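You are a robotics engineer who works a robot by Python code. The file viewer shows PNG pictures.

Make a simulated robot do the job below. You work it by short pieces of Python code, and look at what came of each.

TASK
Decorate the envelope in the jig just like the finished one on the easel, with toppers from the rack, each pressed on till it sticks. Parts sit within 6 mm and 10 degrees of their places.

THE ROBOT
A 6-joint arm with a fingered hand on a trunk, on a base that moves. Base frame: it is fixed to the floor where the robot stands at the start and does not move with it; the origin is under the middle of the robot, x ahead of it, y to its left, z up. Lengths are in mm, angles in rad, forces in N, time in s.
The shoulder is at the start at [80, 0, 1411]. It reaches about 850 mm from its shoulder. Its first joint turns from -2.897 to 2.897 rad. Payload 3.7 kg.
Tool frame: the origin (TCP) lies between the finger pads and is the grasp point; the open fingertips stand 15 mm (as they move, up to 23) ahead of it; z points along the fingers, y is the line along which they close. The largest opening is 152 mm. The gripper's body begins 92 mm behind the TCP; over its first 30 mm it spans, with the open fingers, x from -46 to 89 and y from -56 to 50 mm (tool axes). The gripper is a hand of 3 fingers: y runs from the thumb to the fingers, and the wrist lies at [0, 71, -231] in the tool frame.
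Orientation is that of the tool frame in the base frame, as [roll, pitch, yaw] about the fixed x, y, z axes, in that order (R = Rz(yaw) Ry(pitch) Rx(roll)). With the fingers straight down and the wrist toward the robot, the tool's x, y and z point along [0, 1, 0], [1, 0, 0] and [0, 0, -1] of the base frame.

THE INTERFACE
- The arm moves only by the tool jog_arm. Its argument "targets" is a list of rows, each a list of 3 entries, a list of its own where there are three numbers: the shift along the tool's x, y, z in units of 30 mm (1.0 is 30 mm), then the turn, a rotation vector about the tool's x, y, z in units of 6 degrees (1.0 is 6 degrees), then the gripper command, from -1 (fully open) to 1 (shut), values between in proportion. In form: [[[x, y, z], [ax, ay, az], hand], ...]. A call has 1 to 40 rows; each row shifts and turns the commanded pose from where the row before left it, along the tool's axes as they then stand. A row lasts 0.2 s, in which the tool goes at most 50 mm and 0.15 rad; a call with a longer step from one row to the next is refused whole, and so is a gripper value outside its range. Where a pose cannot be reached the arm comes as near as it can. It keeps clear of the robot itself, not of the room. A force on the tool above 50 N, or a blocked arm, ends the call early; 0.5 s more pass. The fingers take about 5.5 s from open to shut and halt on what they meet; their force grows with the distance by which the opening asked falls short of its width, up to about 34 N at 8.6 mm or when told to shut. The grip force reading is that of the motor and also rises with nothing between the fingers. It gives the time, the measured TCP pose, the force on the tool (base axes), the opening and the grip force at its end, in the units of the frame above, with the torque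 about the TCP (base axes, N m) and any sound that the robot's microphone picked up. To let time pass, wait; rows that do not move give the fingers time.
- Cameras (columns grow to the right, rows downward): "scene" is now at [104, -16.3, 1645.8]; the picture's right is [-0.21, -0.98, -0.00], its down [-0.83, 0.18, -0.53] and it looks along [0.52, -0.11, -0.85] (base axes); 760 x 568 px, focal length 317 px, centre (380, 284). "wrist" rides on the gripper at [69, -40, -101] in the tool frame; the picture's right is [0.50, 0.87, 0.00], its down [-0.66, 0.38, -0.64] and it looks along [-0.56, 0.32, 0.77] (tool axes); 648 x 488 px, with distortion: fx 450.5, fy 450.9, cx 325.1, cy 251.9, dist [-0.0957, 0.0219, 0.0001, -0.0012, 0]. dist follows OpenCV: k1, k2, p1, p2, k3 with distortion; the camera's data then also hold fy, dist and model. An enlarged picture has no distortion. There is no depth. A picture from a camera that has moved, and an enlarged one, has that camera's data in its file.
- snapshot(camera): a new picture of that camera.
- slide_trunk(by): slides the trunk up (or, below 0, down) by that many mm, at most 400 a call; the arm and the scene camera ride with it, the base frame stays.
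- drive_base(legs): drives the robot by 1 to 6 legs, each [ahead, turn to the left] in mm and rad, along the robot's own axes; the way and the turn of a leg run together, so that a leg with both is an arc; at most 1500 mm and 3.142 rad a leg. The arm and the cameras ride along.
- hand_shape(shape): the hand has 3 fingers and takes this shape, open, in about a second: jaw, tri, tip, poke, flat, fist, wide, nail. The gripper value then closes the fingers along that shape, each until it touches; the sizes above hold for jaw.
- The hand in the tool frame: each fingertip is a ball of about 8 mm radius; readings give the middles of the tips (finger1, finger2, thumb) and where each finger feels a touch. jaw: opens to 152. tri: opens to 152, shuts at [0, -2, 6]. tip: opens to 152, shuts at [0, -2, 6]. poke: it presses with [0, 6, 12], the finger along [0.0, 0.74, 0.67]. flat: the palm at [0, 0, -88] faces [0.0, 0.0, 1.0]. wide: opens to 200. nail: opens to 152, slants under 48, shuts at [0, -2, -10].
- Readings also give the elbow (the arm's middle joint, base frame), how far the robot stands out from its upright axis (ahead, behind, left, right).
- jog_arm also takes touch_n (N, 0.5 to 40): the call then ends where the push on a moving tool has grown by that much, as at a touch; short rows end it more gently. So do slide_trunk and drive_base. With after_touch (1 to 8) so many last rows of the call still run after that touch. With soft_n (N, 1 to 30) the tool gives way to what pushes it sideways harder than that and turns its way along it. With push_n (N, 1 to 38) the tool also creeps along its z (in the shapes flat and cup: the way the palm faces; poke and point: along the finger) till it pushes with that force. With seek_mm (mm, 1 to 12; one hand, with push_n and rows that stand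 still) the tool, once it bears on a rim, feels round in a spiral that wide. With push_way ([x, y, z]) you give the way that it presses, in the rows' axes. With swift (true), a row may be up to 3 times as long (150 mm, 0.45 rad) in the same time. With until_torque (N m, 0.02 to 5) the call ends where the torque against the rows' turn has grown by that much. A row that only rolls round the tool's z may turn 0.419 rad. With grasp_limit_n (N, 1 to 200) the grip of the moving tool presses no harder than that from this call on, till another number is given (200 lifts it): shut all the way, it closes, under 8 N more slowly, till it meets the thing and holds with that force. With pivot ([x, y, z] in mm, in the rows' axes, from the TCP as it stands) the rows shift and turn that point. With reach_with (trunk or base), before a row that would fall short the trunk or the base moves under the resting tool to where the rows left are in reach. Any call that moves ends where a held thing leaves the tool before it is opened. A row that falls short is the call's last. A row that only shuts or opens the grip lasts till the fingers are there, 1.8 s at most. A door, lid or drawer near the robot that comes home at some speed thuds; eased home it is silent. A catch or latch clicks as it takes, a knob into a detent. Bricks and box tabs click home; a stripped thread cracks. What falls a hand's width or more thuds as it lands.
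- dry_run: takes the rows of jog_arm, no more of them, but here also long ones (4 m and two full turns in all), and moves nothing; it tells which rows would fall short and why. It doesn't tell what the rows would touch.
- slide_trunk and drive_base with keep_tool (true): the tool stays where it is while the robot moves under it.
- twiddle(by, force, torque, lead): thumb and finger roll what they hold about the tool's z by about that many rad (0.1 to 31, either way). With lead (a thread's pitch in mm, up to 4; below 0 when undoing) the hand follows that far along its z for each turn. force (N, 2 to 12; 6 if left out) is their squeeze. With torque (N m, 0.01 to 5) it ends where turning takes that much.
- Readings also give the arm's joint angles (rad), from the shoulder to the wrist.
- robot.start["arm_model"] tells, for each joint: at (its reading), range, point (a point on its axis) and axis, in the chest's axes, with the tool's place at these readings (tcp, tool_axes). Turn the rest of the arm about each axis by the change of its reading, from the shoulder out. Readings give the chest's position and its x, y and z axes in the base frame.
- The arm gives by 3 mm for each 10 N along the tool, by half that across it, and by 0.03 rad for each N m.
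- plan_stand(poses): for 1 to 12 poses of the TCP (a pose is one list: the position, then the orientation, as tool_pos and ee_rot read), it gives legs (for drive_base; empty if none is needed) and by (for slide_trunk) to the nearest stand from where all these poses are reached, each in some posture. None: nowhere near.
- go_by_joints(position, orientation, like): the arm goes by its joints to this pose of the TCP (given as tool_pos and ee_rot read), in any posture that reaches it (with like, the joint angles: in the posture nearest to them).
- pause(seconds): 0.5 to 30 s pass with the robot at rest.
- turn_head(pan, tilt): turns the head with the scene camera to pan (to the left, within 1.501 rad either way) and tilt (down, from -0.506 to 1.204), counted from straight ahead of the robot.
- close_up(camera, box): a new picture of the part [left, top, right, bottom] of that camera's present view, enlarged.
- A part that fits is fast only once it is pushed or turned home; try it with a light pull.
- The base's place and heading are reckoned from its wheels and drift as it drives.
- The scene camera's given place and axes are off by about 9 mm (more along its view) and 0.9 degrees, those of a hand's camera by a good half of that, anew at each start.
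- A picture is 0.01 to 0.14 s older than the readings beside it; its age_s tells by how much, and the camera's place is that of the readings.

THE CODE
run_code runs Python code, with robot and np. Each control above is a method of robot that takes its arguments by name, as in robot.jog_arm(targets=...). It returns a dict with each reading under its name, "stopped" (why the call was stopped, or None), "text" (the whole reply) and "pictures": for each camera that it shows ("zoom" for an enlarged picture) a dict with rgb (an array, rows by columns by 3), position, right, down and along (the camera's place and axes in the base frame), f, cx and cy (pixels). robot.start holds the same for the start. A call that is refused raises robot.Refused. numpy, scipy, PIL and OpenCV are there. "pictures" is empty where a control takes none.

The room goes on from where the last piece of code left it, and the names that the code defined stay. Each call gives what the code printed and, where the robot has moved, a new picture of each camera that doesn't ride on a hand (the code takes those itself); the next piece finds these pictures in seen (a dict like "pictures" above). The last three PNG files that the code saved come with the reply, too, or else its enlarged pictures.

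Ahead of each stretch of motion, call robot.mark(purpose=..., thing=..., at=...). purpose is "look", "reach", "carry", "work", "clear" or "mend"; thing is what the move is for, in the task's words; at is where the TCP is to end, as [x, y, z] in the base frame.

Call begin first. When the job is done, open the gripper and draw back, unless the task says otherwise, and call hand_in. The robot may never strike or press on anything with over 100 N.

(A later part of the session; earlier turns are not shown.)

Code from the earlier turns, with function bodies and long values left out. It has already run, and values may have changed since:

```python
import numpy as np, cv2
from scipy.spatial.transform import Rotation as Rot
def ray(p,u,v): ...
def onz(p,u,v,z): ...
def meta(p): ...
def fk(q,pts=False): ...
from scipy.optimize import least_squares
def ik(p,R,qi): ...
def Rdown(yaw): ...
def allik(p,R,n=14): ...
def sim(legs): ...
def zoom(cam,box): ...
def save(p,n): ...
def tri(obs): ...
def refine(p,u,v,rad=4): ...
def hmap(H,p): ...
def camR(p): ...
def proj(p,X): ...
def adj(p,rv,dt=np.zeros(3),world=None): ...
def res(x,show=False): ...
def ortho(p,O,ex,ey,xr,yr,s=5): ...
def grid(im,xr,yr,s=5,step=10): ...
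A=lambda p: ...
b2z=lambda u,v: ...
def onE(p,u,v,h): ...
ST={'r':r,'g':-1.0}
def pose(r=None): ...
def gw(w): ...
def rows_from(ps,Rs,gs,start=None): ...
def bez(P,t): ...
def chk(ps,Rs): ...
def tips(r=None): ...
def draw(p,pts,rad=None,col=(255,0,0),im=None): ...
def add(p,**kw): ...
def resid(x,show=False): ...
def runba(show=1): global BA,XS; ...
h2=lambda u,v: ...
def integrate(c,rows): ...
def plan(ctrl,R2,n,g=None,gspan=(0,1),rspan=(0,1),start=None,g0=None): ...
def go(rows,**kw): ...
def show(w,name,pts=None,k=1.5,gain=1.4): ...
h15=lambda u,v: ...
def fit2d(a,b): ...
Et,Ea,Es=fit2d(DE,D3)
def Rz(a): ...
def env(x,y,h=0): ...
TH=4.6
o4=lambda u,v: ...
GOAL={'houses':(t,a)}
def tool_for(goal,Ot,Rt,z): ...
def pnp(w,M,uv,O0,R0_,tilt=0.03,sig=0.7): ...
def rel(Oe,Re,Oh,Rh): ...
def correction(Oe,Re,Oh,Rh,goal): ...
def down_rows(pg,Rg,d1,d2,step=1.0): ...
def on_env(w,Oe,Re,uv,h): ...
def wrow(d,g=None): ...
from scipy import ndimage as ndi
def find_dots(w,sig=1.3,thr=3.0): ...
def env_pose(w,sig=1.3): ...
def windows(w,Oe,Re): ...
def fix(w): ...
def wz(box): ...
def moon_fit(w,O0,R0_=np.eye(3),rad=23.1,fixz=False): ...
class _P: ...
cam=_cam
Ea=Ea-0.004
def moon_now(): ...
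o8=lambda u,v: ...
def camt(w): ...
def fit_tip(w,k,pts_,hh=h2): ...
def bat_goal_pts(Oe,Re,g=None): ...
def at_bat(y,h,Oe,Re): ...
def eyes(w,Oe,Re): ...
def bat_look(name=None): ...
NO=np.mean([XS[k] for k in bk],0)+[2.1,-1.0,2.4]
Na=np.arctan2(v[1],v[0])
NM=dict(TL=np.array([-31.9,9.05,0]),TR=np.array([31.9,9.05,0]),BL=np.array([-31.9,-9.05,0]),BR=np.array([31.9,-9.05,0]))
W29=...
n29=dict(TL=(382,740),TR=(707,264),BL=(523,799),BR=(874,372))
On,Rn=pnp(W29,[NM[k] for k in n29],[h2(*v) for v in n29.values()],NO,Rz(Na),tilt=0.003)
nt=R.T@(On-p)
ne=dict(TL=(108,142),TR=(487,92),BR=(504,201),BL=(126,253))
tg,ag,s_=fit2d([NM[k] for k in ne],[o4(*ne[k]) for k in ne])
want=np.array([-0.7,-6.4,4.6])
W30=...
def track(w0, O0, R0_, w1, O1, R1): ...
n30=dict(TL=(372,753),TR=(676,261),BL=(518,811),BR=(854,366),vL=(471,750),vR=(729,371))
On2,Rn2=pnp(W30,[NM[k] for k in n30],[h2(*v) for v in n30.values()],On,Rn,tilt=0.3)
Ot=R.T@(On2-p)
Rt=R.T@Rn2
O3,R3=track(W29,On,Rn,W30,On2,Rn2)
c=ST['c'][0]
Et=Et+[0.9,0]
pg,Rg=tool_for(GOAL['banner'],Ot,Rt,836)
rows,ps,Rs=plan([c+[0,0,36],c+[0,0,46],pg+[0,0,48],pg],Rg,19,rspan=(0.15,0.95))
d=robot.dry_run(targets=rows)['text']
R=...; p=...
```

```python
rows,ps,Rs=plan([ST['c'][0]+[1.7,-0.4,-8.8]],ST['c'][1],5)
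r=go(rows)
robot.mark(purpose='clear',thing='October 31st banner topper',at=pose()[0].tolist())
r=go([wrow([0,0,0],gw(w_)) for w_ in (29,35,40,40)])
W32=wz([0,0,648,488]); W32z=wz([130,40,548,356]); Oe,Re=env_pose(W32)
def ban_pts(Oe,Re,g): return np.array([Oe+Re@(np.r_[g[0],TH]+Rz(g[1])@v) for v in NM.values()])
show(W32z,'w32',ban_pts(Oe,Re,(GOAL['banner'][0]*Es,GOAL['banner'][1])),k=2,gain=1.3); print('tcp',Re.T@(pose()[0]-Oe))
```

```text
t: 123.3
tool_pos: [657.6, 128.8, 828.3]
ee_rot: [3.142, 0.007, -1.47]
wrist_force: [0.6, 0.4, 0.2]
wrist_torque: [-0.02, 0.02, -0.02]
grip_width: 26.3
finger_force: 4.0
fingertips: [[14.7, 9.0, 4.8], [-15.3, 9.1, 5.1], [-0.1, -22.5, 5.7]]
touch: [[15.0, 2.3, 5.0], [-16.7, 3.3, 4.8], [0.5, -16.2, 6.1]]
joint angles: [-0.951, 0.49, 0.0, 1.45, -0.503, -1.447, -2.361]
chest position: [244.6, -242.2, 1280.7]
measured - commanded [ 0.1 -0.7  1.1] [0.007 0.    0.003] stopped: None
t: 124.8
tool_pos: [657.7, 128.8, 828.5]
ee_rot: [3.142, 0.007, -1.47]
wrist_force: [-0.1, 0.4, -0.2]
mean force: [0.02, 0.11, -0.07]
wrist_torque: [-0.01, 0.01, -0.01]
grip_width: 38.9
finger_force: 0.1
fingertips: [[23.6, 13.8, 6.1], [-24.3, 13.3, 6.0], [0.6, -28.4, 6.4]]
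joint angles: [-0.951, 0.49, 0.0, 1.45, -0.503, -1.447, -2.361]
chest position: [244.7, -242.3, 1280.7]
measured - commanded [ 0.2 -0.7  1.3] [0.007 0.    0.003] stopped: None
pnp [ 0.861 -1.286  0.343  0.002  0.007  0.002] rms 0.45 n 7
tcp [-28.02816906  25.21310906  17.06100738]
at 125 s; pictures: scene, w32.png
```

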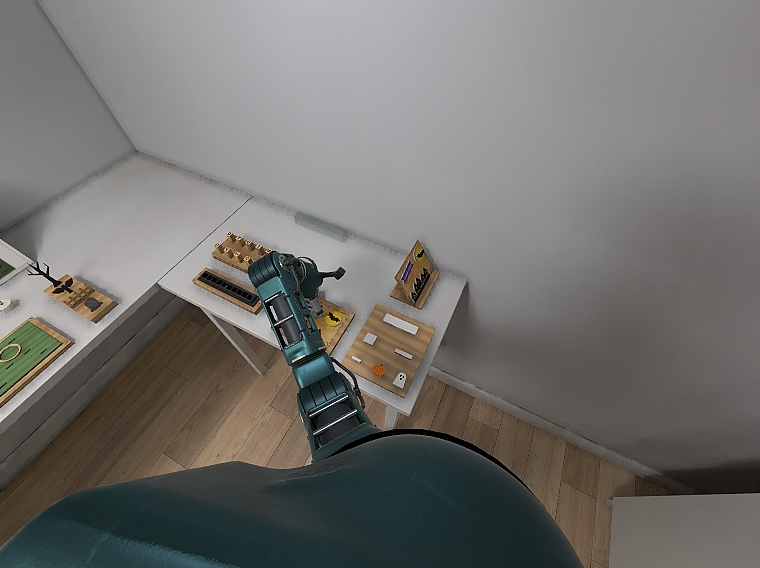

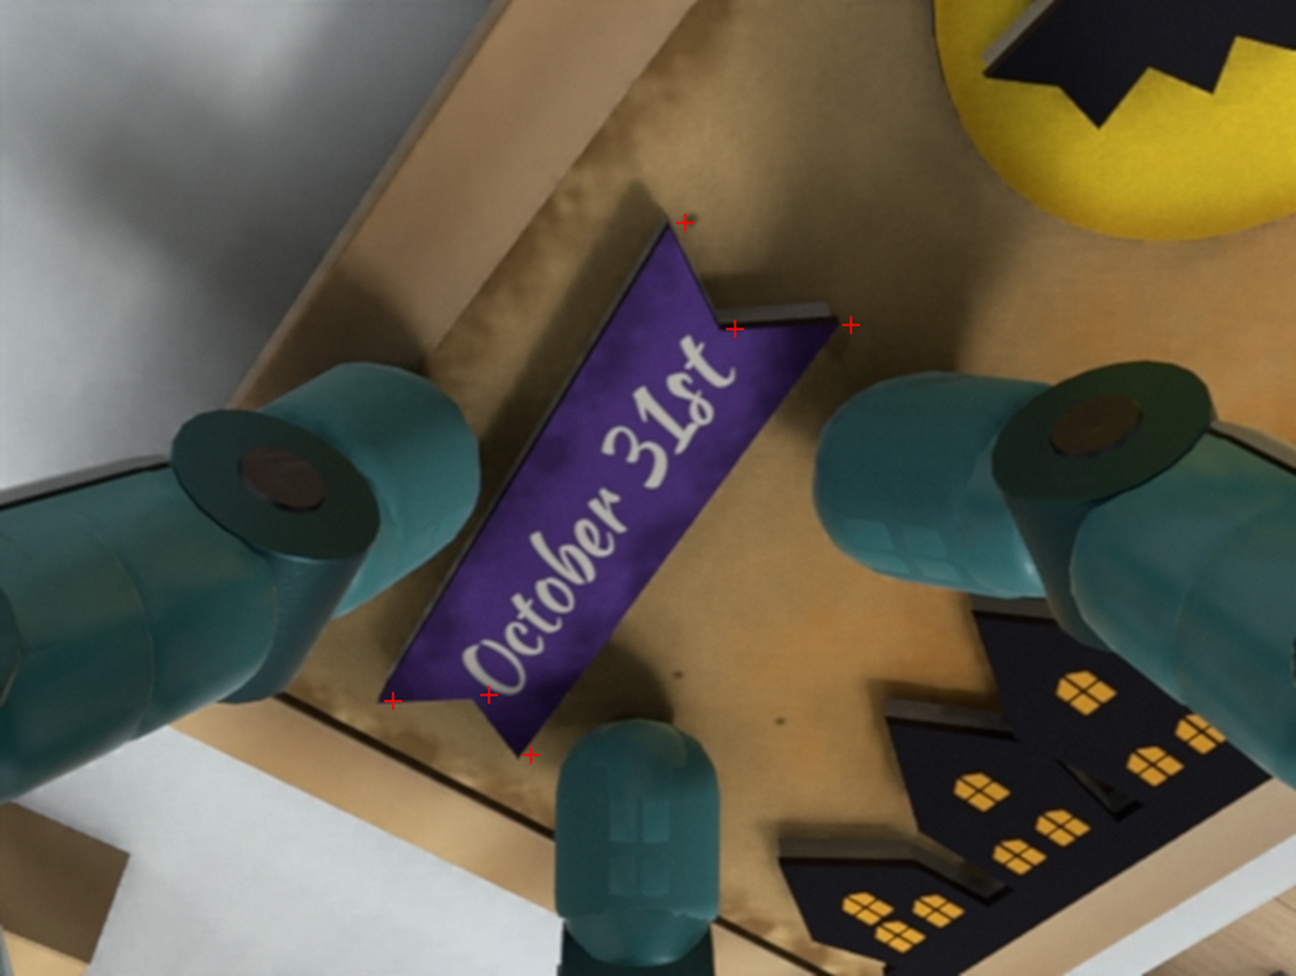

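```python
n32=dict(TL=(377,703),TR=(668,226),BL=(518,759),BR=(838,324),vL=(474,698),vR=(719,330))
t,a,s_=fit2d([NM[k] for k in n32],[on_env(W32z,Oe,Re,h2(*v),TH) for v in n32.values()]); print(t,np.degrees(a),s_); bannow=(t,a)
ST['c']=(ST['c'][0]+[0.1,-0.4,0.8],Rot.from_rotvec([0.005,0,0.003]).as_matrix()@ST['c'][1]); c=ST['c'][0]
Rg=Rz(Ea+a+np.pi/2)@Rot.from_rotvec([0,-np.radians(5),0]).as_matrix()@Rdown(-np.pi/2)
cp=Oe+Re@np.r_[t,TH]; cp[2]=816.2; pp=cp-Rg@np.array([0,11.0,16]); print(pp)
robot.mark(purpose='work',thing='October 31st banner topper',at=pp.tolist())
rows,ps,Rs=plan([c+[0,0,19],pp+[0,0,10],pp+[0,0,0.8]],Rg,9,g=gw(16),gspan=(0.2,0.75),rspan=(0.1,0.8))
r=go(rows); cpre=ST['c']
r=go([wrow([0,0,0])]*22,push_n=25,push_way=(ST['c'][1].T@np.array([0,0,-1.])).tolist())
W33=wz([0,0,648,488]); W33z=wz([130,40,548,356]); Oe,Re=env_pose(W33); show(W33z,'w33',ban_pts(Oe,Re,bannow),k=1.5,gain=1.3)
print((((tips()-Oe)@Re-np.r_[t,TH])@Rz(a)).round(1))
```

```text
[-30.82989517  32.99744141] 7.744834136807322 1.008936776941456
[674.89590409 132.82890656 833.09782834]
t: 126.9
tool_pos: [674.6, 133.7, 834.5]
ee_rot: [-3.055, -0.004, -1.442]
wrist_force: [-0.6, 0.4, -1.1]
wrist_torque: [0.02, 0.0, 0.0]
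grip_width: 15.2
finger_force: 0.2
fingertips: [[13.0, 7.7, 6.1], [-13.9, 8.4, 6.5], [-0.6, -16.0, 5.7]]
joint angles: [-0.956, 0.489, 0.0, 1.45, -0.557, -1.375, -2.377]
chest position: [244.7, -242.3, 1280.7]
measured - commanded [-0.3  0.9  0.6] [-0.004  0.     0.   ] stopped: None
t: 131.5
tool_pos: [675.2, 134.4, 831.6]
ee_rot: [-3.051, 0.001, -1.441]
wrist_force: [-3.6, -2.0, 24.6]
mean force: [-3.2, -2.0, 22.71]
wrist_torque: [-0.14, 0.3, -0.03]
grip_width: 15.8
finger_force: 0.2
fingertips: [[12.5, 8.2, 5.4], [-14.4, 8.0, 4.7], [-0.6, -16.0, 5.7]]
touch: [[9.6, 11.2, 14.5], [-10.2, 11.4, 15.0], -]
joint angles: [-0.956, 0.494, 0.0, 1.422, -0.559, -1.353, -2.361]
chest position: [240.7, -245.4, 1281.0]
measured - commanded [ 0.3  1.6 -2.3] [ 0.001 -0.003  0.001] stopped: None
pnp [ 1.14  -0.758 -0.183 -0.001  0.    -0.003] rms 0.06 n 5
[[ 11.3   2.    9.9]
 [-15.6   2.   10.6]
 [ -1.9  26.1  11.8]]
at 132 s; pictures: scene, w33.png
```

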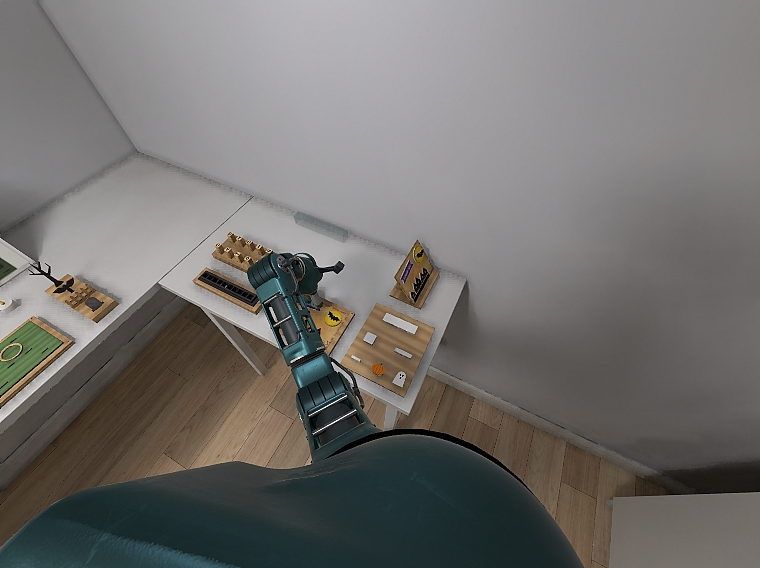

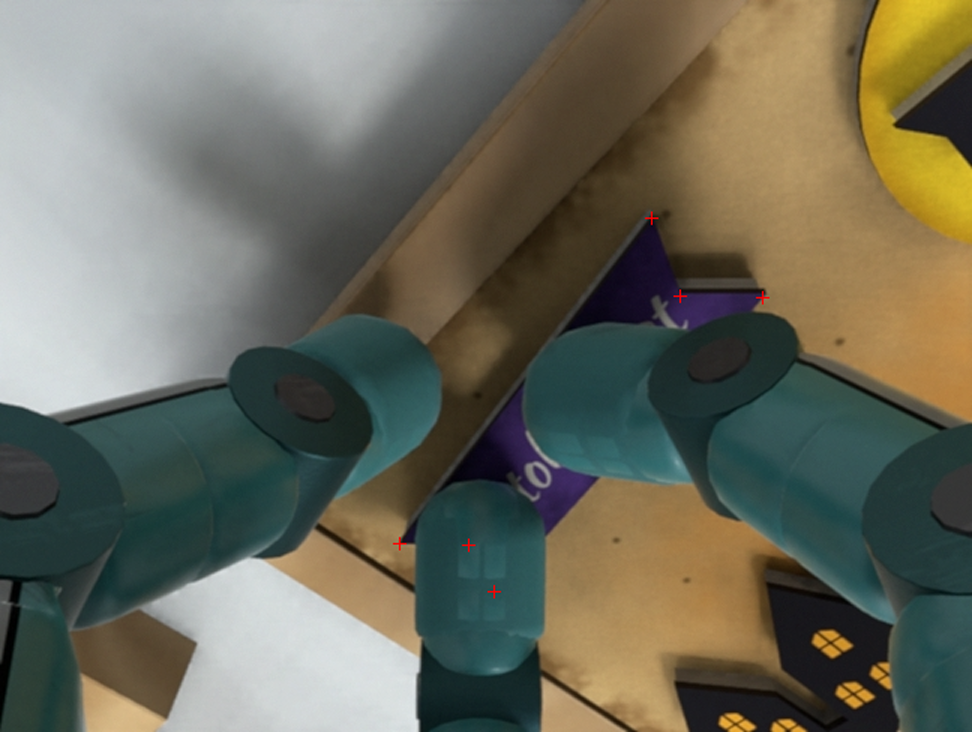

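```python
ST['c']=(cpre[0]-[0,0,17.0],cpre[1]); c=ST['c'][0]; uy=Rz(Ea+a)@np.array([0,1.,0])
Rg=Rz(Ea+a+np.pi/2)@Rot.from_rotvec([0,-np.radians(15),0]).as_matrix()@Rdown(-np.pi/2)
NAIL=np.array([0,11.5,16.]); cp=Oe+Re@(np.r_[t,0]+Rz(a)@np.array([0,-20.5,0])); cp[2]=814.3; pg=cp-Rg@NAIL
robot.mark(purpose='work',thing='October 31st banner topper',at=pg.tolist())
rows,ps,Rs=plan([c+[0,0,36],pg+[0,0,12],pg],Rg,10,rspan=(0.25,0.95))
r=go(rows)
def ban_look(name=None):
    w=wz([0,0,648,488]); z_=wz([130,0,548,316]); Oe,Re=env_pose(w); T=((tips()-Oe)@Re-np.r_[t,TH])@Rz(a); p,R=pose(); print('tips',T.round(1).tolist(),'nail h',(Re.T@(p+R@NAIL-Oe))[2].round(1),(p+R@NAIL)[2].round(1))
    if name: show(z_,name,ban_pts(Oe,Re,bannow),k=1.5,gain=1.3)
    return T
T=ban_look('wa')
```

```text
t: 133.8
tool_pos: [651.0, 130.1, 831.8]
ee_rot: [-2.881, 0.003, -1.44]
wrist_force: [-0.3, -1.0, 1.3]
wrist_torque: [0.01, -0.02, -0.02]
grip_width: 15.6
finger_force: 0.3
fingertips: [[15.1, 8.6, 6.1], [-14.8, 9.9, 6.0], [-0.6, -16.0, 5.7]]
joint angles: [-1.065, 0.36, 0.0, 1.587, -0.744, -1.321, -2.264]
chest position: [245.5, -242.5, 1281.3]
measured - commanded [-1.4 -0.2 -0.9] [0.003 0.002 0.002] stopped: None
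pnp [-0.198 -1.512 -0.49   0.    -0.011  0.003] rms 0.42 n 8
tips [[14.6, -20.0, 8.2], [-15.3, -21.2, 8.1], [-1.0, 3.8, 14.7]] nail h 2.5 813.4
at 134 s; pictures: scene, wa.png
```

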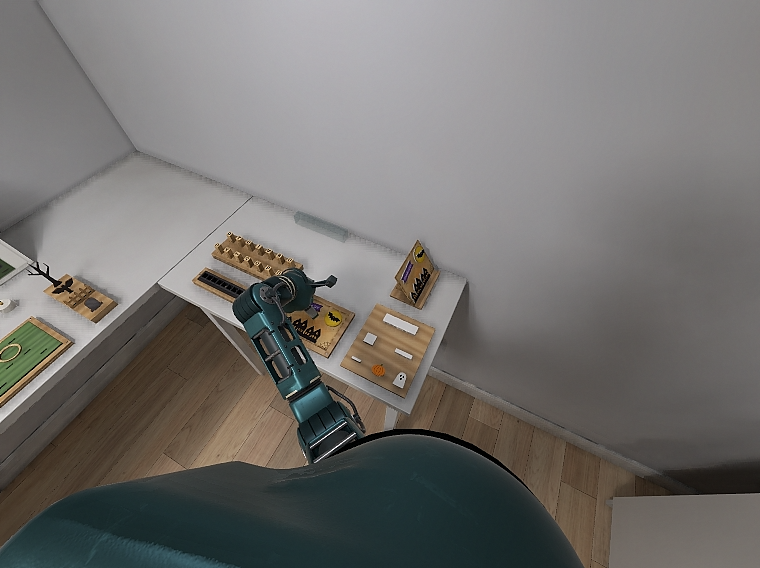

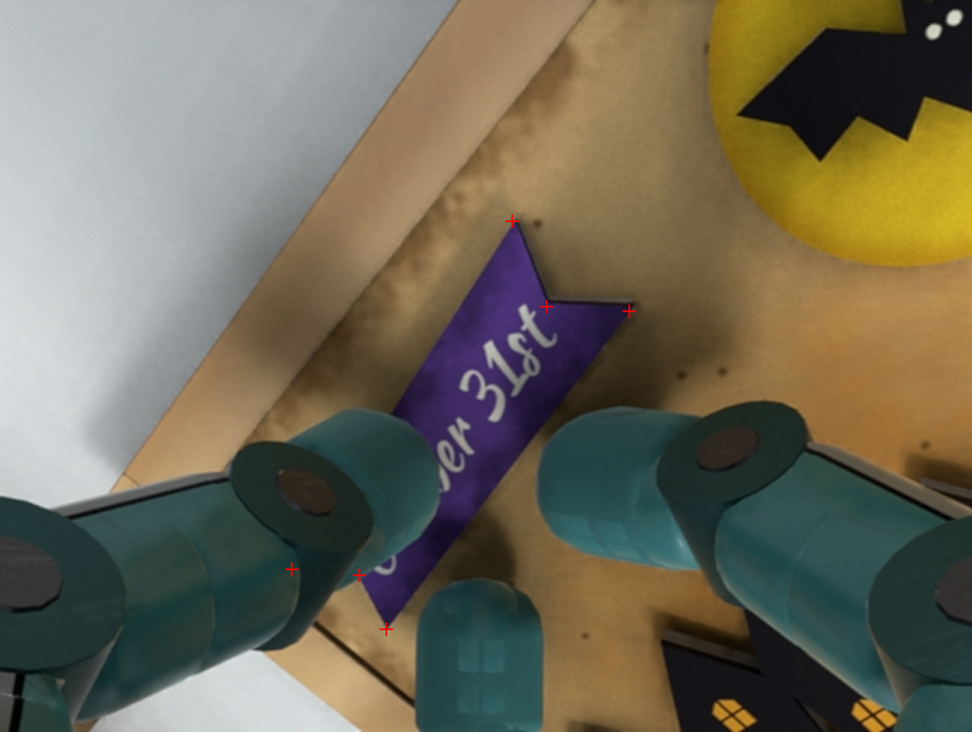

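```python
def creep(u,first,dz,nmax=4):
    r=go([wrow(u*first*0.35+[0,0,dz]),wrow(u*first*0.4),wrow(u*first*0.25)]+[wrow([0,0,0])]*4)
    for k in range(nmax):
        f=np.array(r.get('mean force',r['wrist_force']))
        if -f@u>0.7: break
        r=go([wrow(u*0.7)]+[wrow([0,0,0])]*4)
    return r
r=creep(uy,4.8,-0.8,3)
T=ban_look('wb')
```

```text
t: 135.3
tool_pos: [656.3, 131.5, 831.6]
ee_rot: [-2.881, 0.003, -1.44]
wrist_force: [1.1, -0.1, -0.6]
mean force: [0.06, -0.07, -0.07]
wrist_torque: [0.03, 0.0, 0.0]
grip_width: 15.6
finger_force: 0.1
fingertips: [[15.1, 8.6, 6.1], [-14.8, 9.9, 6.0], [-0.6, -16.0, 5.7]]
joint angles: [-1.056, 0.363, 0.0, 1.574, -0.738, -1.309, -2.265]
chest position: [245.6, -242.4, 1281.3]
measured - commanded [-0.9  0.6 -0.3] [0.003 0.002 0.002] stopped: None
t: 136.4
tool_pos: [655.7, 131.0, 831.4]
ee_rot: [-2.881, 0.003, -1.44]
wrist_force: [0.5, -0.6, 0.7]
mean force: [-0.04, 0.27, -0.15]
wrist_torque: [0.03, 0.0, 0.04]
grip_width: 15.6
finger_force: 0.1
fingertips: [[15.1, 8.6, 6.1], [-14.8, 9.9, 6.0], [-0.6, -16.0, 5.7]]
joint angles: [-1.054, 0.367, 0.0, 1.569, -0.738, -1.307, -2.265]
chest position: [245.6, -242.4, 1281.3]
measured - commanded [-2.1  0.  -0.5] [0.003 0.002 0.002] stopped: None
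t: 137.5
tool_pos: [657.8, 130.1, 832.2]
ee_rot: [-2.881, 0.003, -1.44]
wrist_force: [-0.1, 0.1, 0.0]
mean force: [-0.12, 0.14, 0.19]
wrist_torque: [-0.02, 0.01, 0.02]
grip_width: 15.6
finger_force: 0.0
fingertips: [[15.1, 8.6, 6.1], [-14.8, 9.9, 6.0], [-0.6, -16.0, 5.7]]
joint angles: [-1.051, 0.368, 0.0, 1.567, -0.737, -1.304, -2.265]
chest position: [245.5, -242.4, 1281.3]
measured - commanded [-0.7 -1.   0.3] [0.003 0.002 0.002] stopped: None
t: 138.6
tool_pos: [659.5, 131.7, 832.2]
ee_rot: [-2.881, 0.003, -1.44]
wrist_force: [-0.9, -0.2, 0.4]
mean force: [0.09, 0.1, -0.03]
wrist_torque: [-0.05, 0.01, -0.01]
grip_width: 15.6
finger_force: 0.1
fingertips: [[15.1, 8.6, 6.1], [-14.8, 9.9, 6.0], [-0.6, -16.0, 5.7]]
joint angles: [-1.049, 0.37, 0.0, 1.562, -0.737, -1.302, -2.265]
chest position: [245.5, -242.4, 1281.3]
measured - commanded [0.3 0.5 0.3] [0.003 0.002 0.002] stopped: None
pnp [ 0.926 -0.564  1.461 -0.     0.     0.002] rms 0.11 n 5
tips [[14.9, -12.7, 6.8], [-15.0, -14.0, 6.6], [-0.8, 10.9, 13.6]] nail h 1.1 813.8
at 139 s; pictures: scene, wb.png
```

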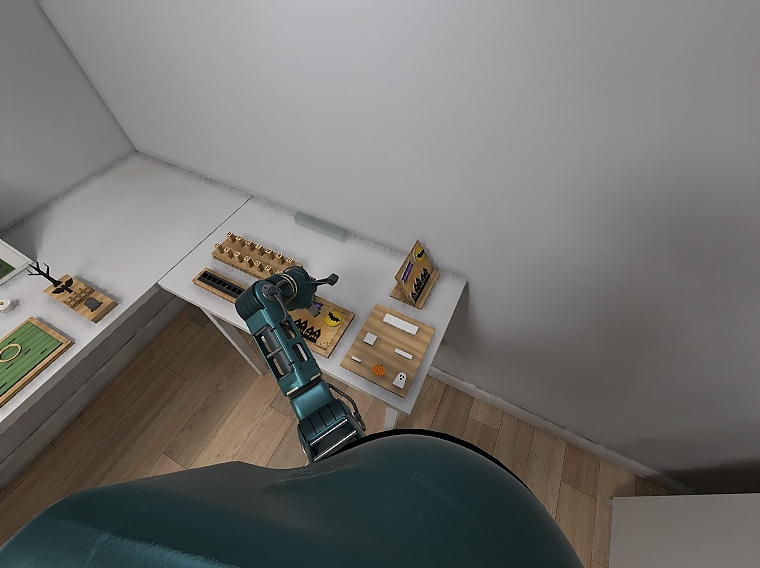

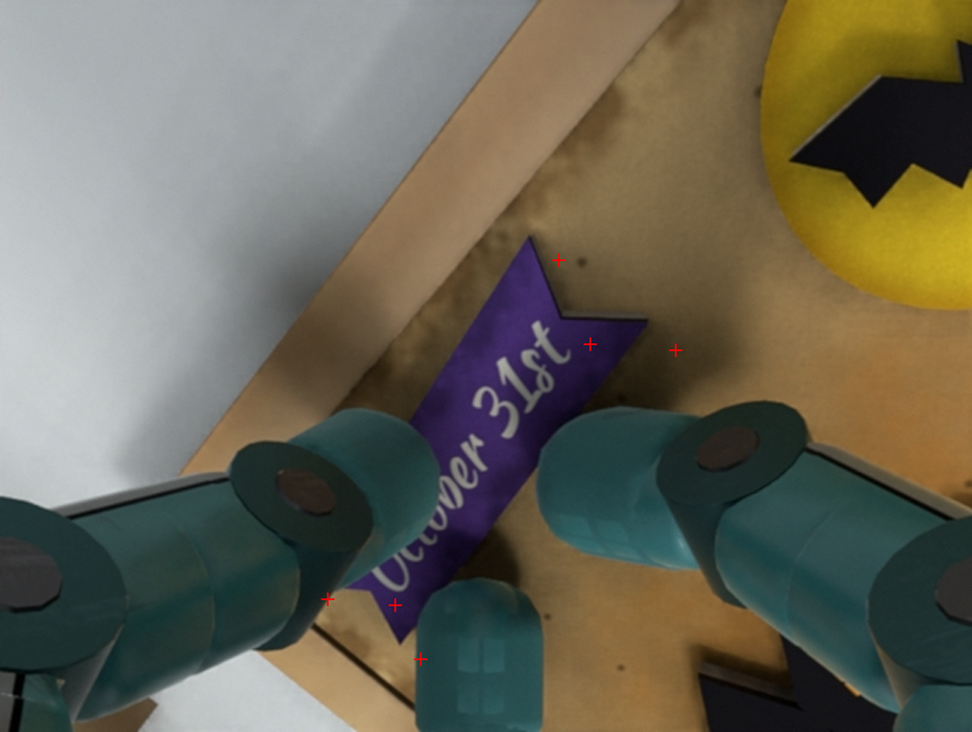

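```python
def ban_meas(guess,name=None):
    w=wz([0,0,648,488]); z_=wz([130,0,548,316]); Oe,Re=env_pose(w)
    tg_,ag_=guess; Rg_=Re@Rz(ag_); O=Oe+Re@np.r_[tg_,TH]
    im=ortho(cam(z_),O,Rg_[:,0],Rg_[:,1],(-45,45),(-20,20),6).astype(float)
    pur=((im[...,2]>im[...,1]*1.25)&(im[...,0]>im[...,1]*1.02)); pap=(im[...,0]>im[...,2]*1.3)&(im[...,1]>im[...,2]*1.1)
    poly=np.array([NM[k][:2] for k in ('TL','TR','vR','BR','BL','vL')]); S=pur.astype(np.float32)-pap.astype(np.float32); best=(-1e9,)
    for da in np.radians(np.arange(-6,6.1,0.25)):
        m=np.zeros((140,430),np.float32); q=poly@Rz(da)[:2,:2].T; cv2.fillPoly(m,[np.int32(np.c_[215+q[:,0]*6,70-q[:,1]*6]*16)],1.0,shift=4)
        cc=cv2.matchTemplate(S,m,cv2.TM_CCORR); j,i=np.unravel_index(cc.argmax(),cc.shape)
        if cc.max()>best[0]: best=(cc.max(),(i+215)/6-45,20-(j+70)/6,da)
    tn=tg_+(Rz(ag_)@np.array([best[1],best[2],0]))[:2]; an=ag_+best[3]
    T=((tips()-Oe)@Re-np.r_[tn,TH])@Rz(an); print('BANNER',tn.round(2),round(np.degrees(an),2),'tips',T.round(1).tolist())
    if name: show(z_,name,ban_pts(Oe,Re,(tn,an)),k=1.5,gain=1.3)
    return (tn,an),T
bannow,T=ban_meas((t+[-0.6,4.5],a)); y_contact=T[:2,1].mean()
c=ST['c'][0]; pg=c+uy*(18.5-y_contact)+[0,-0.8,0.5]
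robot.mark(purpose='mend',thing='October 31st banner topper',at=(pg-uy*9).tolist())
rows,ps,Rs=plan([c-uy*3+[0,0,16],pg+[0,0,16],pg],ST['c'][1],8)
r=go(rows+[wrow(-uy*1.5)]*4)
bannow,T=ban_meas(bannow,'wa')
```

```text
pnp [ 0.913 -0.561  1.464  0.    -0.     0.002] rms 0.12 n 5
BANNER [-30.93  37.56] 8.24 tips [[14.2, -17.4, 6.8], [-15.7, -18.4, 6.6], [-1.2, 6.4, 13.5]]
t: 141.3
tool_pos: [689.4, 135.7, 831.9]
ee_rot: [-2.881, 0.003, -1.44]
wrist_force: [0.5, -0.8, -0.1]
wrist_torque: [0.01, -0.02, 0.06]
grip_width: 15.6
finger_force: 0.1
fingertips: [[15.1, 8.6, 6.1], [-14.8, 9.9, 6.0], [-0.6, -16.0, 5.7]]
joint angles: [-0.993, 0.429, 0.0, 1.468, -0.712, -1.241, -2.283]
chest position: [245.4, -242.4, 1281.3]
measured - commanded [ 0.   1.4 -0.5] [0.003 0.002 0.002] stopped: None
pnp [-0.259 -1.021 -0.002  0.     0.001 -0.   ] rms 0.07 n 4
BANNER [-31.62  37.63] 8.24 tips [[14.7, 13.8, 8.0], [-15.2, 12.7, 7.8], [-0.8, 37.6, 14.8]]
at 141 s; pictures: scene, wa.png
```

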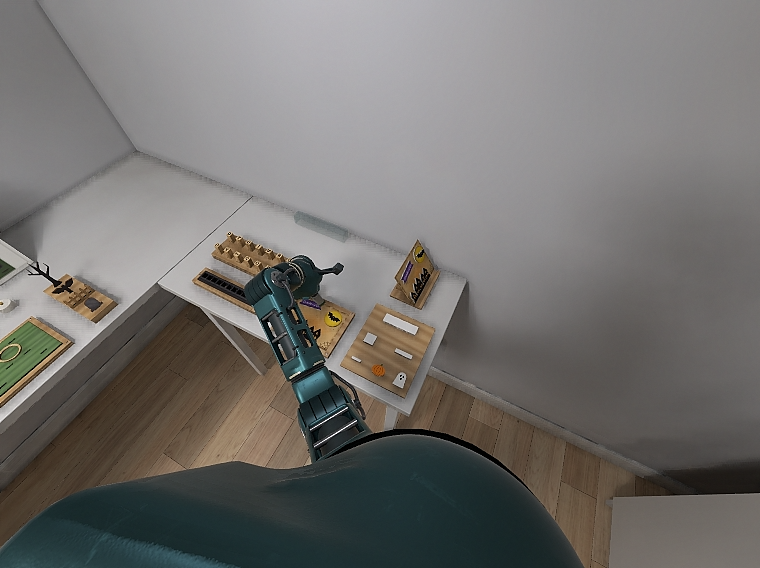

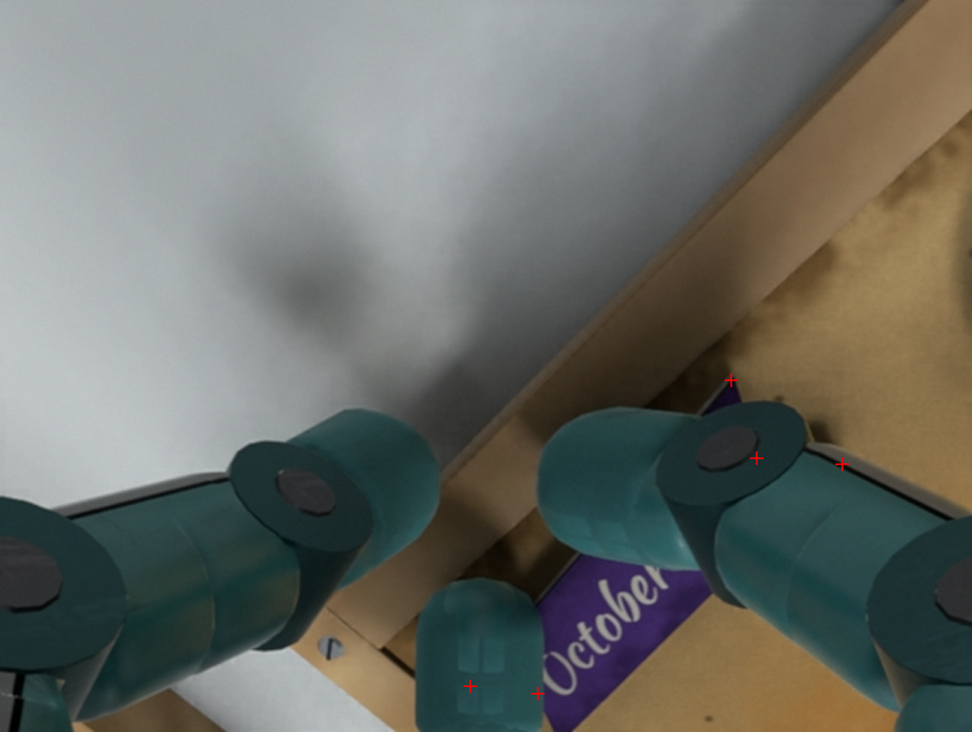

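```python
r=go([wrow(-uy*1.0+[0,0,-0.7])]+[wrow(-uy*1.7+[0,-0.15,0])]*4)
bannow,T=ban_meas((bannow[0]+[0.7,-5.5],bannow[1]),'wa')
```

```text
t: 142.7
tool_pos: [680.0, 133.0, 830.0]
ee_rot: [-2.881, 0.003, -1.44]
wrist_force: [0.3, 0.9, 0.4]
wrist_torque: [0.0, -0.02, -0.02]
grip_width: 15.6
finger_force: 0.1
fingertips: [[15.1, 8.6, 6.1], [-14.8, 9.9, 6.0], [-0.6, -16.0, 5.7]]
joint angles: [-1.009, 0.408, 0.0, 1.497, -0.719, -1.257, -2.278]
chest position: [245.5, -242.5, 1281.3]
measured - commanded [-1.6  0.3 -1.7] [0.003 0.002 0.002] stopped: None
pnp [-0.246 -1.716 -0.234 -0.002 -0.004  0.   ] rms 0.16 n 5
BANNER [-30.01  28.22] 8.24 tips [[15.2, 13.8, 6.1], [-14.7, 12.7, 6.1], [-0.3, 37.6, 12.8]]
at 143 s; pictures: scene, wa.png
```

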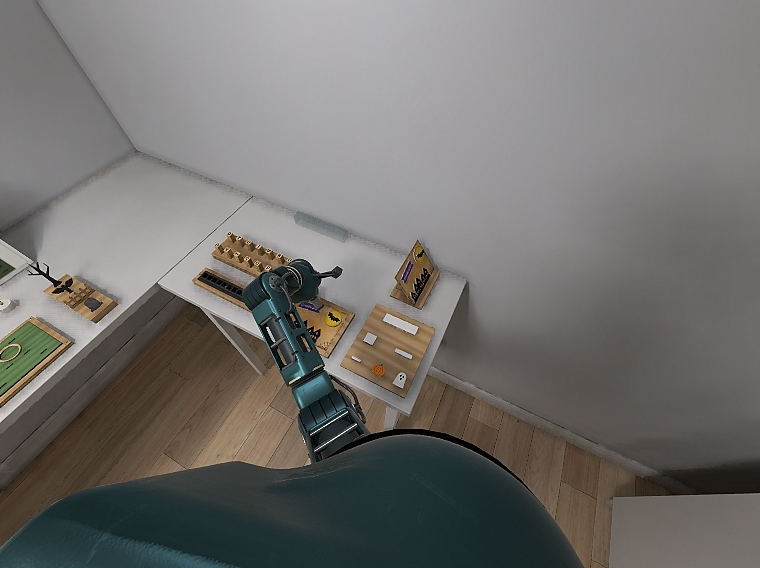

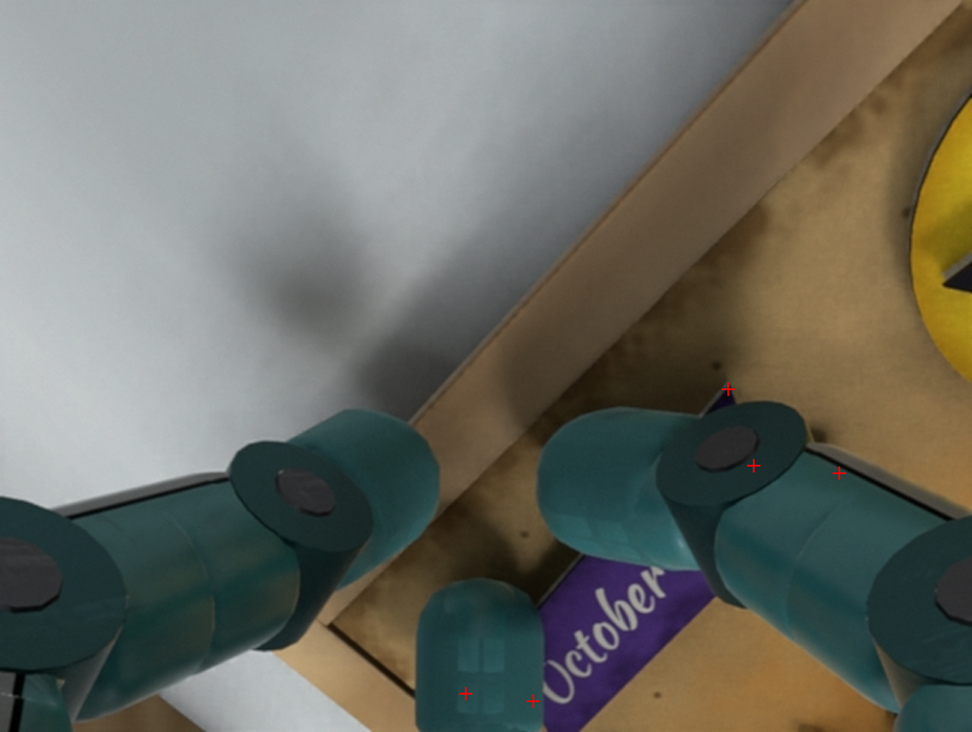

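```python
ST['c']=(ST['c'][0]+[-0.6,0.3,-0.5],ST['c'][1]); c=ST['c'][0]; pg=c+uy*(-20.5-T[:2,1].mean())+[0,0,0.6]
rows,ps,Rs=plan([c+uy*3+[0,0,16],pg+[0,0,16],pg],ST['c'][1],8)
r=go(rows+[wrow(uy*1.4)]*3)
bannow,T=ban_meas(bannow)
for k in range(2):
    e=31.7-bannow[0][1]
    if e<0.8: break
    gap=max(0,-17.9-T[:2,1].mean())
    r=go([wrow(uy*(e+gap-0.2)/2)]*2); bannow,T=ban_meas(bannow)
bannow,T=ban_meas(bannow,'wa')
```

```text
t: 145.5
tool_pos: [650.9, 129.1, 831.4]
ee_rot: [-2.881, 0.003, -1.44]
wrist_force: [0.0, -0.9, 0.3]
wrist_torque: [0.02, 0.01, -0.02]
grip_width: 15.6
finger_force: 0.0
fingertips: [[15.1, 8.6, 6.1], [-14.8, 9.9, 6.0], [-0.6, -16.0, 5.7]]
joint angles: [-1.063, 0.358, 0.0, 1.585, -0.742, -1.318, -2.264]
chest position: [245.5, -242.4, 1281.3]
measured - commanded [-0.8 -0.1 -0.4] [0.003 0.002 0.002] stopped: None
pnp [-0.275 -1.866 -0.158 -0.002 -0.008  0.003] rms 0.43 n 9
BANNER [-29.95  30.09] 7.99 tips [[14.7, -17.2, 7.5], [-15.2, -18.3, 7.5], [-0.8, 6.6, 14.1]]
t: 146.4
tool_pos: [653.6, 130.0, 832.1]
ee_rot: [-2.881, 0.003, -1.44]
wrist_force: [-0.5, 0.5, -0.5]
wrist_torque: [0.02, 0.03, -0.03]
grip_width: 15.6
finger_force: 0.1
fingertips: [[15.1, 8.6, 6.1], [-14.8, 9.9, 6.0], [-0.6, -16.0, 5.7]]
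joint angles: [-1.059, 0.36, 0.0, 1.585, -0.74, -1.318, -2.267]
chest position: [245.6, -242.4, 1281.3]
measured - commanded [0.5 0.6 0.3] [0.003 0.002 0.002] stopped: None
pnp [ 0.658 -0.717  0.769  0.    -0.008  0.001] rms 0.31 n 6
BANNER [-30.04  31.92] 7.99 tips [[15.0, -17.3, 7.2], [-14.9, -18.5, 7.1], [-0.6, 6.5, 13.8]]
pnp [ 0.657 -0.715  0.765  0.001 -0.008  0.001] rms 0.31 n 6
BANNER [-30.04  31.92] 7.99 tips [[15.0, -17.3, 7.2], [-14.9, -18.5, 7.1], [-0.6, 6.5, 13.8]]
at 146 s; pictures: scene, wa.png
```

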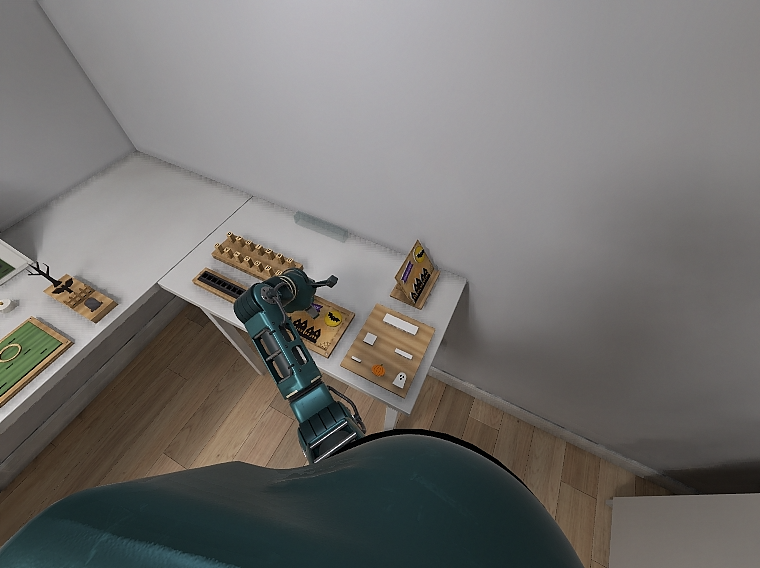

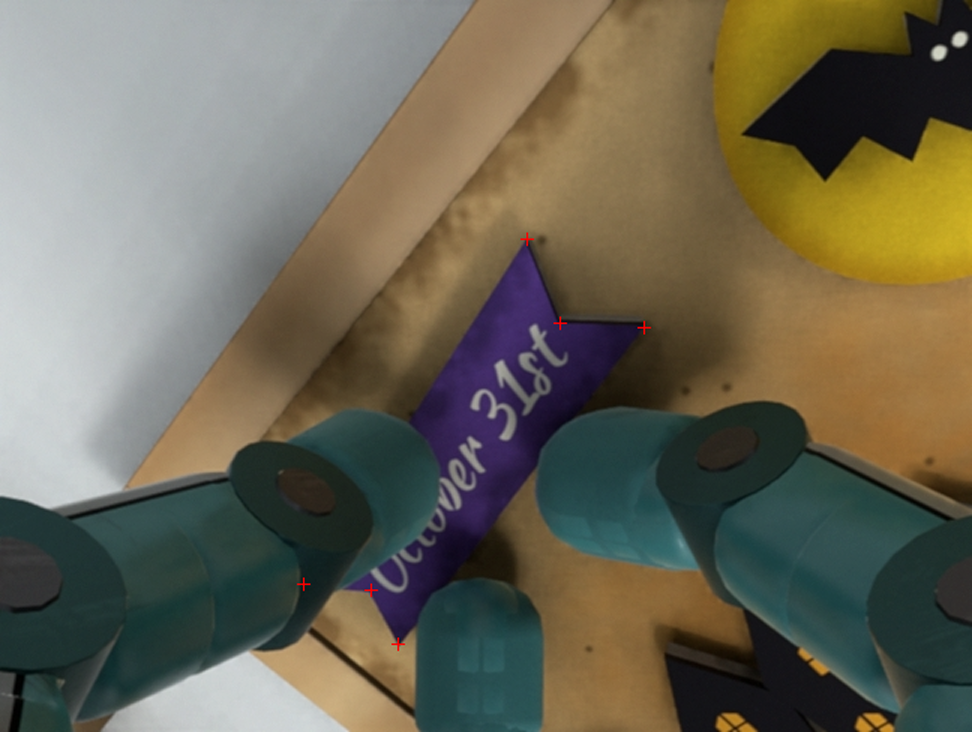

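```python
c_touch=ST['c']; c=ST['c'][0]; pp=c+uy*18.3+[0,0,3.6]
robot.mark(purpose='work',thing='October 31st banner topper',at=pp.tolist())
rows,ps,Rs=plan([c-uy*3+[0,0,12],pp+[0,0,8],pp],ST['c'][1],7)
r=go(rows); cpre=ST['c']
pw=np.array([-0.09,-0.06,-1.]); pw/=np.linalg.norm(pw)
r=go([wrow([0,0,0])]*24,push_n=26,push_way=(ST['c'][1].T@pw).tolist())
_,T=ban_meas(bannow,'wa')
```

```text
t: 148.1
tool_pos: [671.8, 132.2, 836.0]
ee_rot: [-2.881, 0.003, -1.44]
wrist_force: [-0.4, -0.2, -0.2]
wrist_torque: [-0.03, -0.02, -0.04]
grip_width: 15.6
finger_force: 0.0
fingertips: [[15.1, 8.6, 6.1], [-14.8, 9.9, 6.0], [-0.6, -16.0, 5.7]]
joint angles: [-1.025, 0.396, 0.0, 1.539, -0.723, -1.29, -2.285]
chest position: [245.5, -242.4, 1281.3]
measured - commanded [0.5 0.5 0.6] [0.003 0.002 0.002] stopped: None
t: 153.4
tool_pos: [671.9, 134.2, 835.7]
ee_rot: [-2.868, 0.014, -1.44]
wrist_force: [0.6, 1.0, 26.8]
mean force: [0.21, -0.7, 24.45]
wrist_torque: [-0.06, 0.21, -0.05]
grip_width: 14.9
finger_force: 0.1
fingertips: [[15.7, 9.9, 6.7], [-16.8, 9.9, 7.8], [-0.6, -16.0, 5.7]]
touch: [[13.0, 12.4, 17.0], [-12.2, 13.0, 16.8], -]
joint angles: [-1.026, 0.393, 0.0, 1.531, -0.73, -1.267, -2.265]
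chest position: [241.5, -244.5, 1281.4]
measured - commanded [0.6 2.5 0.3] [ 0.015 -0.01   0.002] stopped: None
pnp [ 0.698 -0.78  -0.103  0.     0.    -0.001] rms 0.03 n 3
BANNER [-30.04  31.92] 8.49 tips [[13.6, 0.1, 10.7], [-18.9, 0.7, 10.1], [-2.3, 24.9, 18.9]]
at 153 s; pictures: scene, wa.png
```

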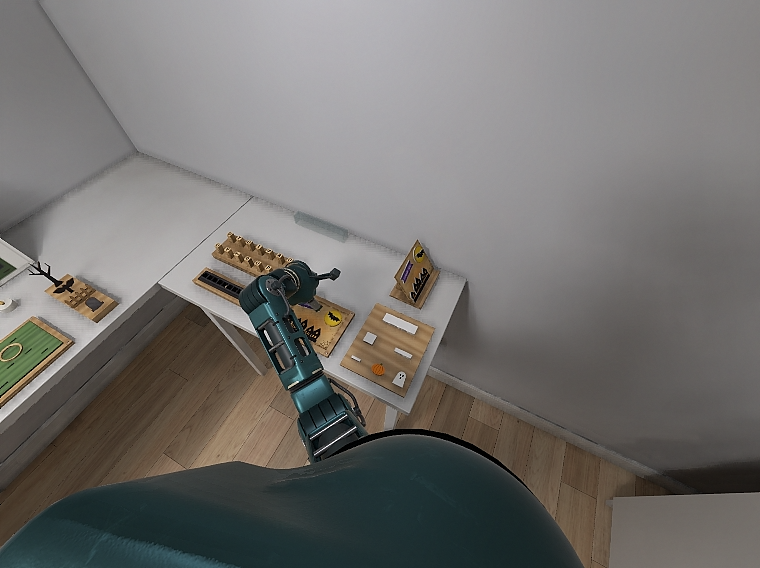

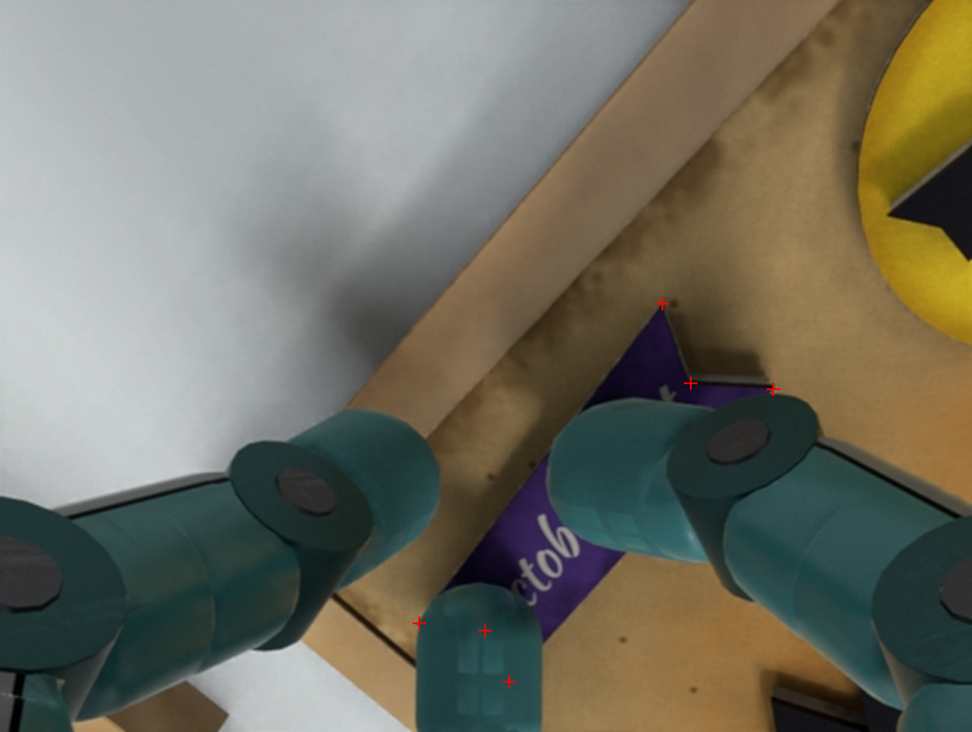

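```python
ST['c']=(cpre[0]+pw*16.5,cpre[1])
up=[wrow(-pw*s_) for s_ in (4,6,6,5)]; cu=integrate(ST['c'],up); pg=c_touch[0]-uy*3.0+[0,0,1.5]
rows,ps,Rs=plan([cu[0]+[0,0,5],pg+[0,0,9],pg],ST['c'][1],6,start=cu)
r=go(up+rows); bannow,T=ban_meas(bannow,'wa')
```

```text
t: 155.8
tool_pos: [650.0, 129.8, 834.9]
ee_rot: [-2.879, 0.0, -1.44]
wrist_force: [0.2, -1.1, 0.2]
wrist_torque: [0.01, 0.01, 0.01]
grip_width: 14.9
finger_force: 0.1
fingertips: [[15.1, 7.2, 7.1], [-14.3, 8.1, 6.2], [-0.6, -16.0, 5.7]]
joint angles: [-1.066, 0.356, 0.0, 1.599, -0.742, -1.326, -2.269]
chest position: [244.7, -240.7, 1279.4]
measured - commanded [-0.1  0.8  1.6] [ 0.    -0.001  0.002] stopped: None
pnp [ 0.203 -0.809  0.992 -0.004 -0.017  0.   ] rms 0.52 n 9
BANNER [-29.71  31.97] 7.99 tips [[14.4, -18.7, 9.2], [-15.0, -19.7, 10.0], [-1.2, 3.5, 16.3]]
at 156 s; pictures: scene, wa.png
```

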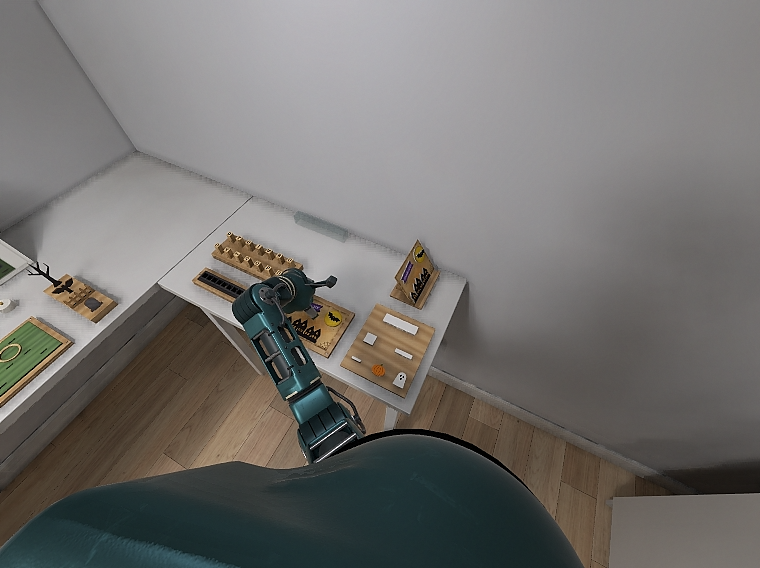

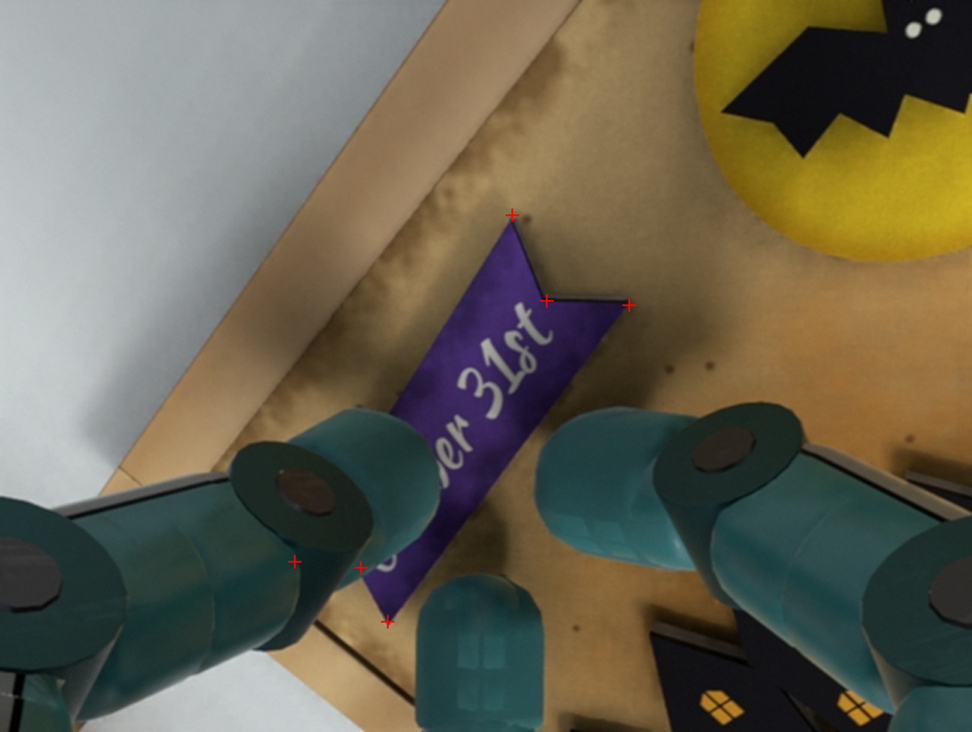

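```python
import io,contextlib
def quiet(rows,**kw):
    with contextlib.redirect_stdout(io.StringIO()): r=go(rows,**kw)
    print('t',r['t'],r['tool_pos'],'mean',r.get('mean force'),'touch',r.get('touch'),r['stopped'] or '',[l for l in r['text'].split('\n') if 'sound' in l or 'heard' in l]); return r
r=quiet([wrow(uy*0.3+[0,0,-1.4]),wrow(uy*0.5+[0,0,-1.2]),wrow(uy*0.5)]+[wrow([0,0,0])]*2)
b0,T=ban_meas(bannow)
for k in range(6):
    r=quiet([wrow(uy*0.45)]+[wrow([0,0,0])]*4); b1,T=ban_meas(bannow)
    if -np.array(r['mean force'])@uy>0.5 or r.get('touch') is not None or b1[0][1]-b0[0][1]>0.6: break
b1,T=ban_meas(bannow,'wb')
```

```text
t 156.9 [652.0, 129.9, 830.1] mean [-0.28, -0.02, -0.14] touch None  []
pnp [ 0.434 -0.942 -0.227 -0.001 -0.013  0.   ] rms 0.46 n 7
BANNER [-30.01  31.76] 8.24 tips [[14.6, -16.9, 5.6], [-14.8, -17.8, 6.3], [-0.9, 5.3, 12.7]]
t 158.0 [651.9, 129.9, 830.0] mean [0.04, 0.09, -0.13] touch None  []
pnp [ 0.389 -0.919 -0.228 -0.001 -0.014  0.   ] rms 0.47 n 7
BANNER [-29.87  31.95] 7.99 tips [[14.6, -17.1, 5.5], [-14.8, -18.1, 6.2], [-1.1, 5.1, 12.6]]
t 159.1 [654.0, 129.8, 830.5] mean [-0.45, -0.21, -0.13] touch None  []
pnp [ 1.287 -0.56   0.351 -0.003 -0.011  0.   ] rms 0.43 n 6
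BANNER [-30.04  31.92] 7.99 tips [[15.4, -16.0, 5.4], [-14.0, -17.0, 6.2], [-0.2, 6.2, 12.6]]
t 160.2 [654.0, 129.8, 830.4] mean [-0.54, -0.17, -0.2] touch None  []
pnp [ 1.327 -0.557  0.293 -0.003 -0.012  0.   ] rms 0.43 n 7
BANNER [-30.01  31.76] 8.24 tips [[15.3, -15.9, 5.4], [-14.1, -16.8, 6.2], [-0.2, 6.3, 12.6]]
pnp [ 1.328 -0.563  0.307 -0.002 -0.011  0.   ] rms 0.41 n 7
BANNER [-30.01  31.76] 8.24 tips [[15.3, -15.9, 5.4], [-14.1, -16.8, 6.2], [-0.2, 6.3, 12.6]]
at 160 s; pictures: scene, wb.png
```

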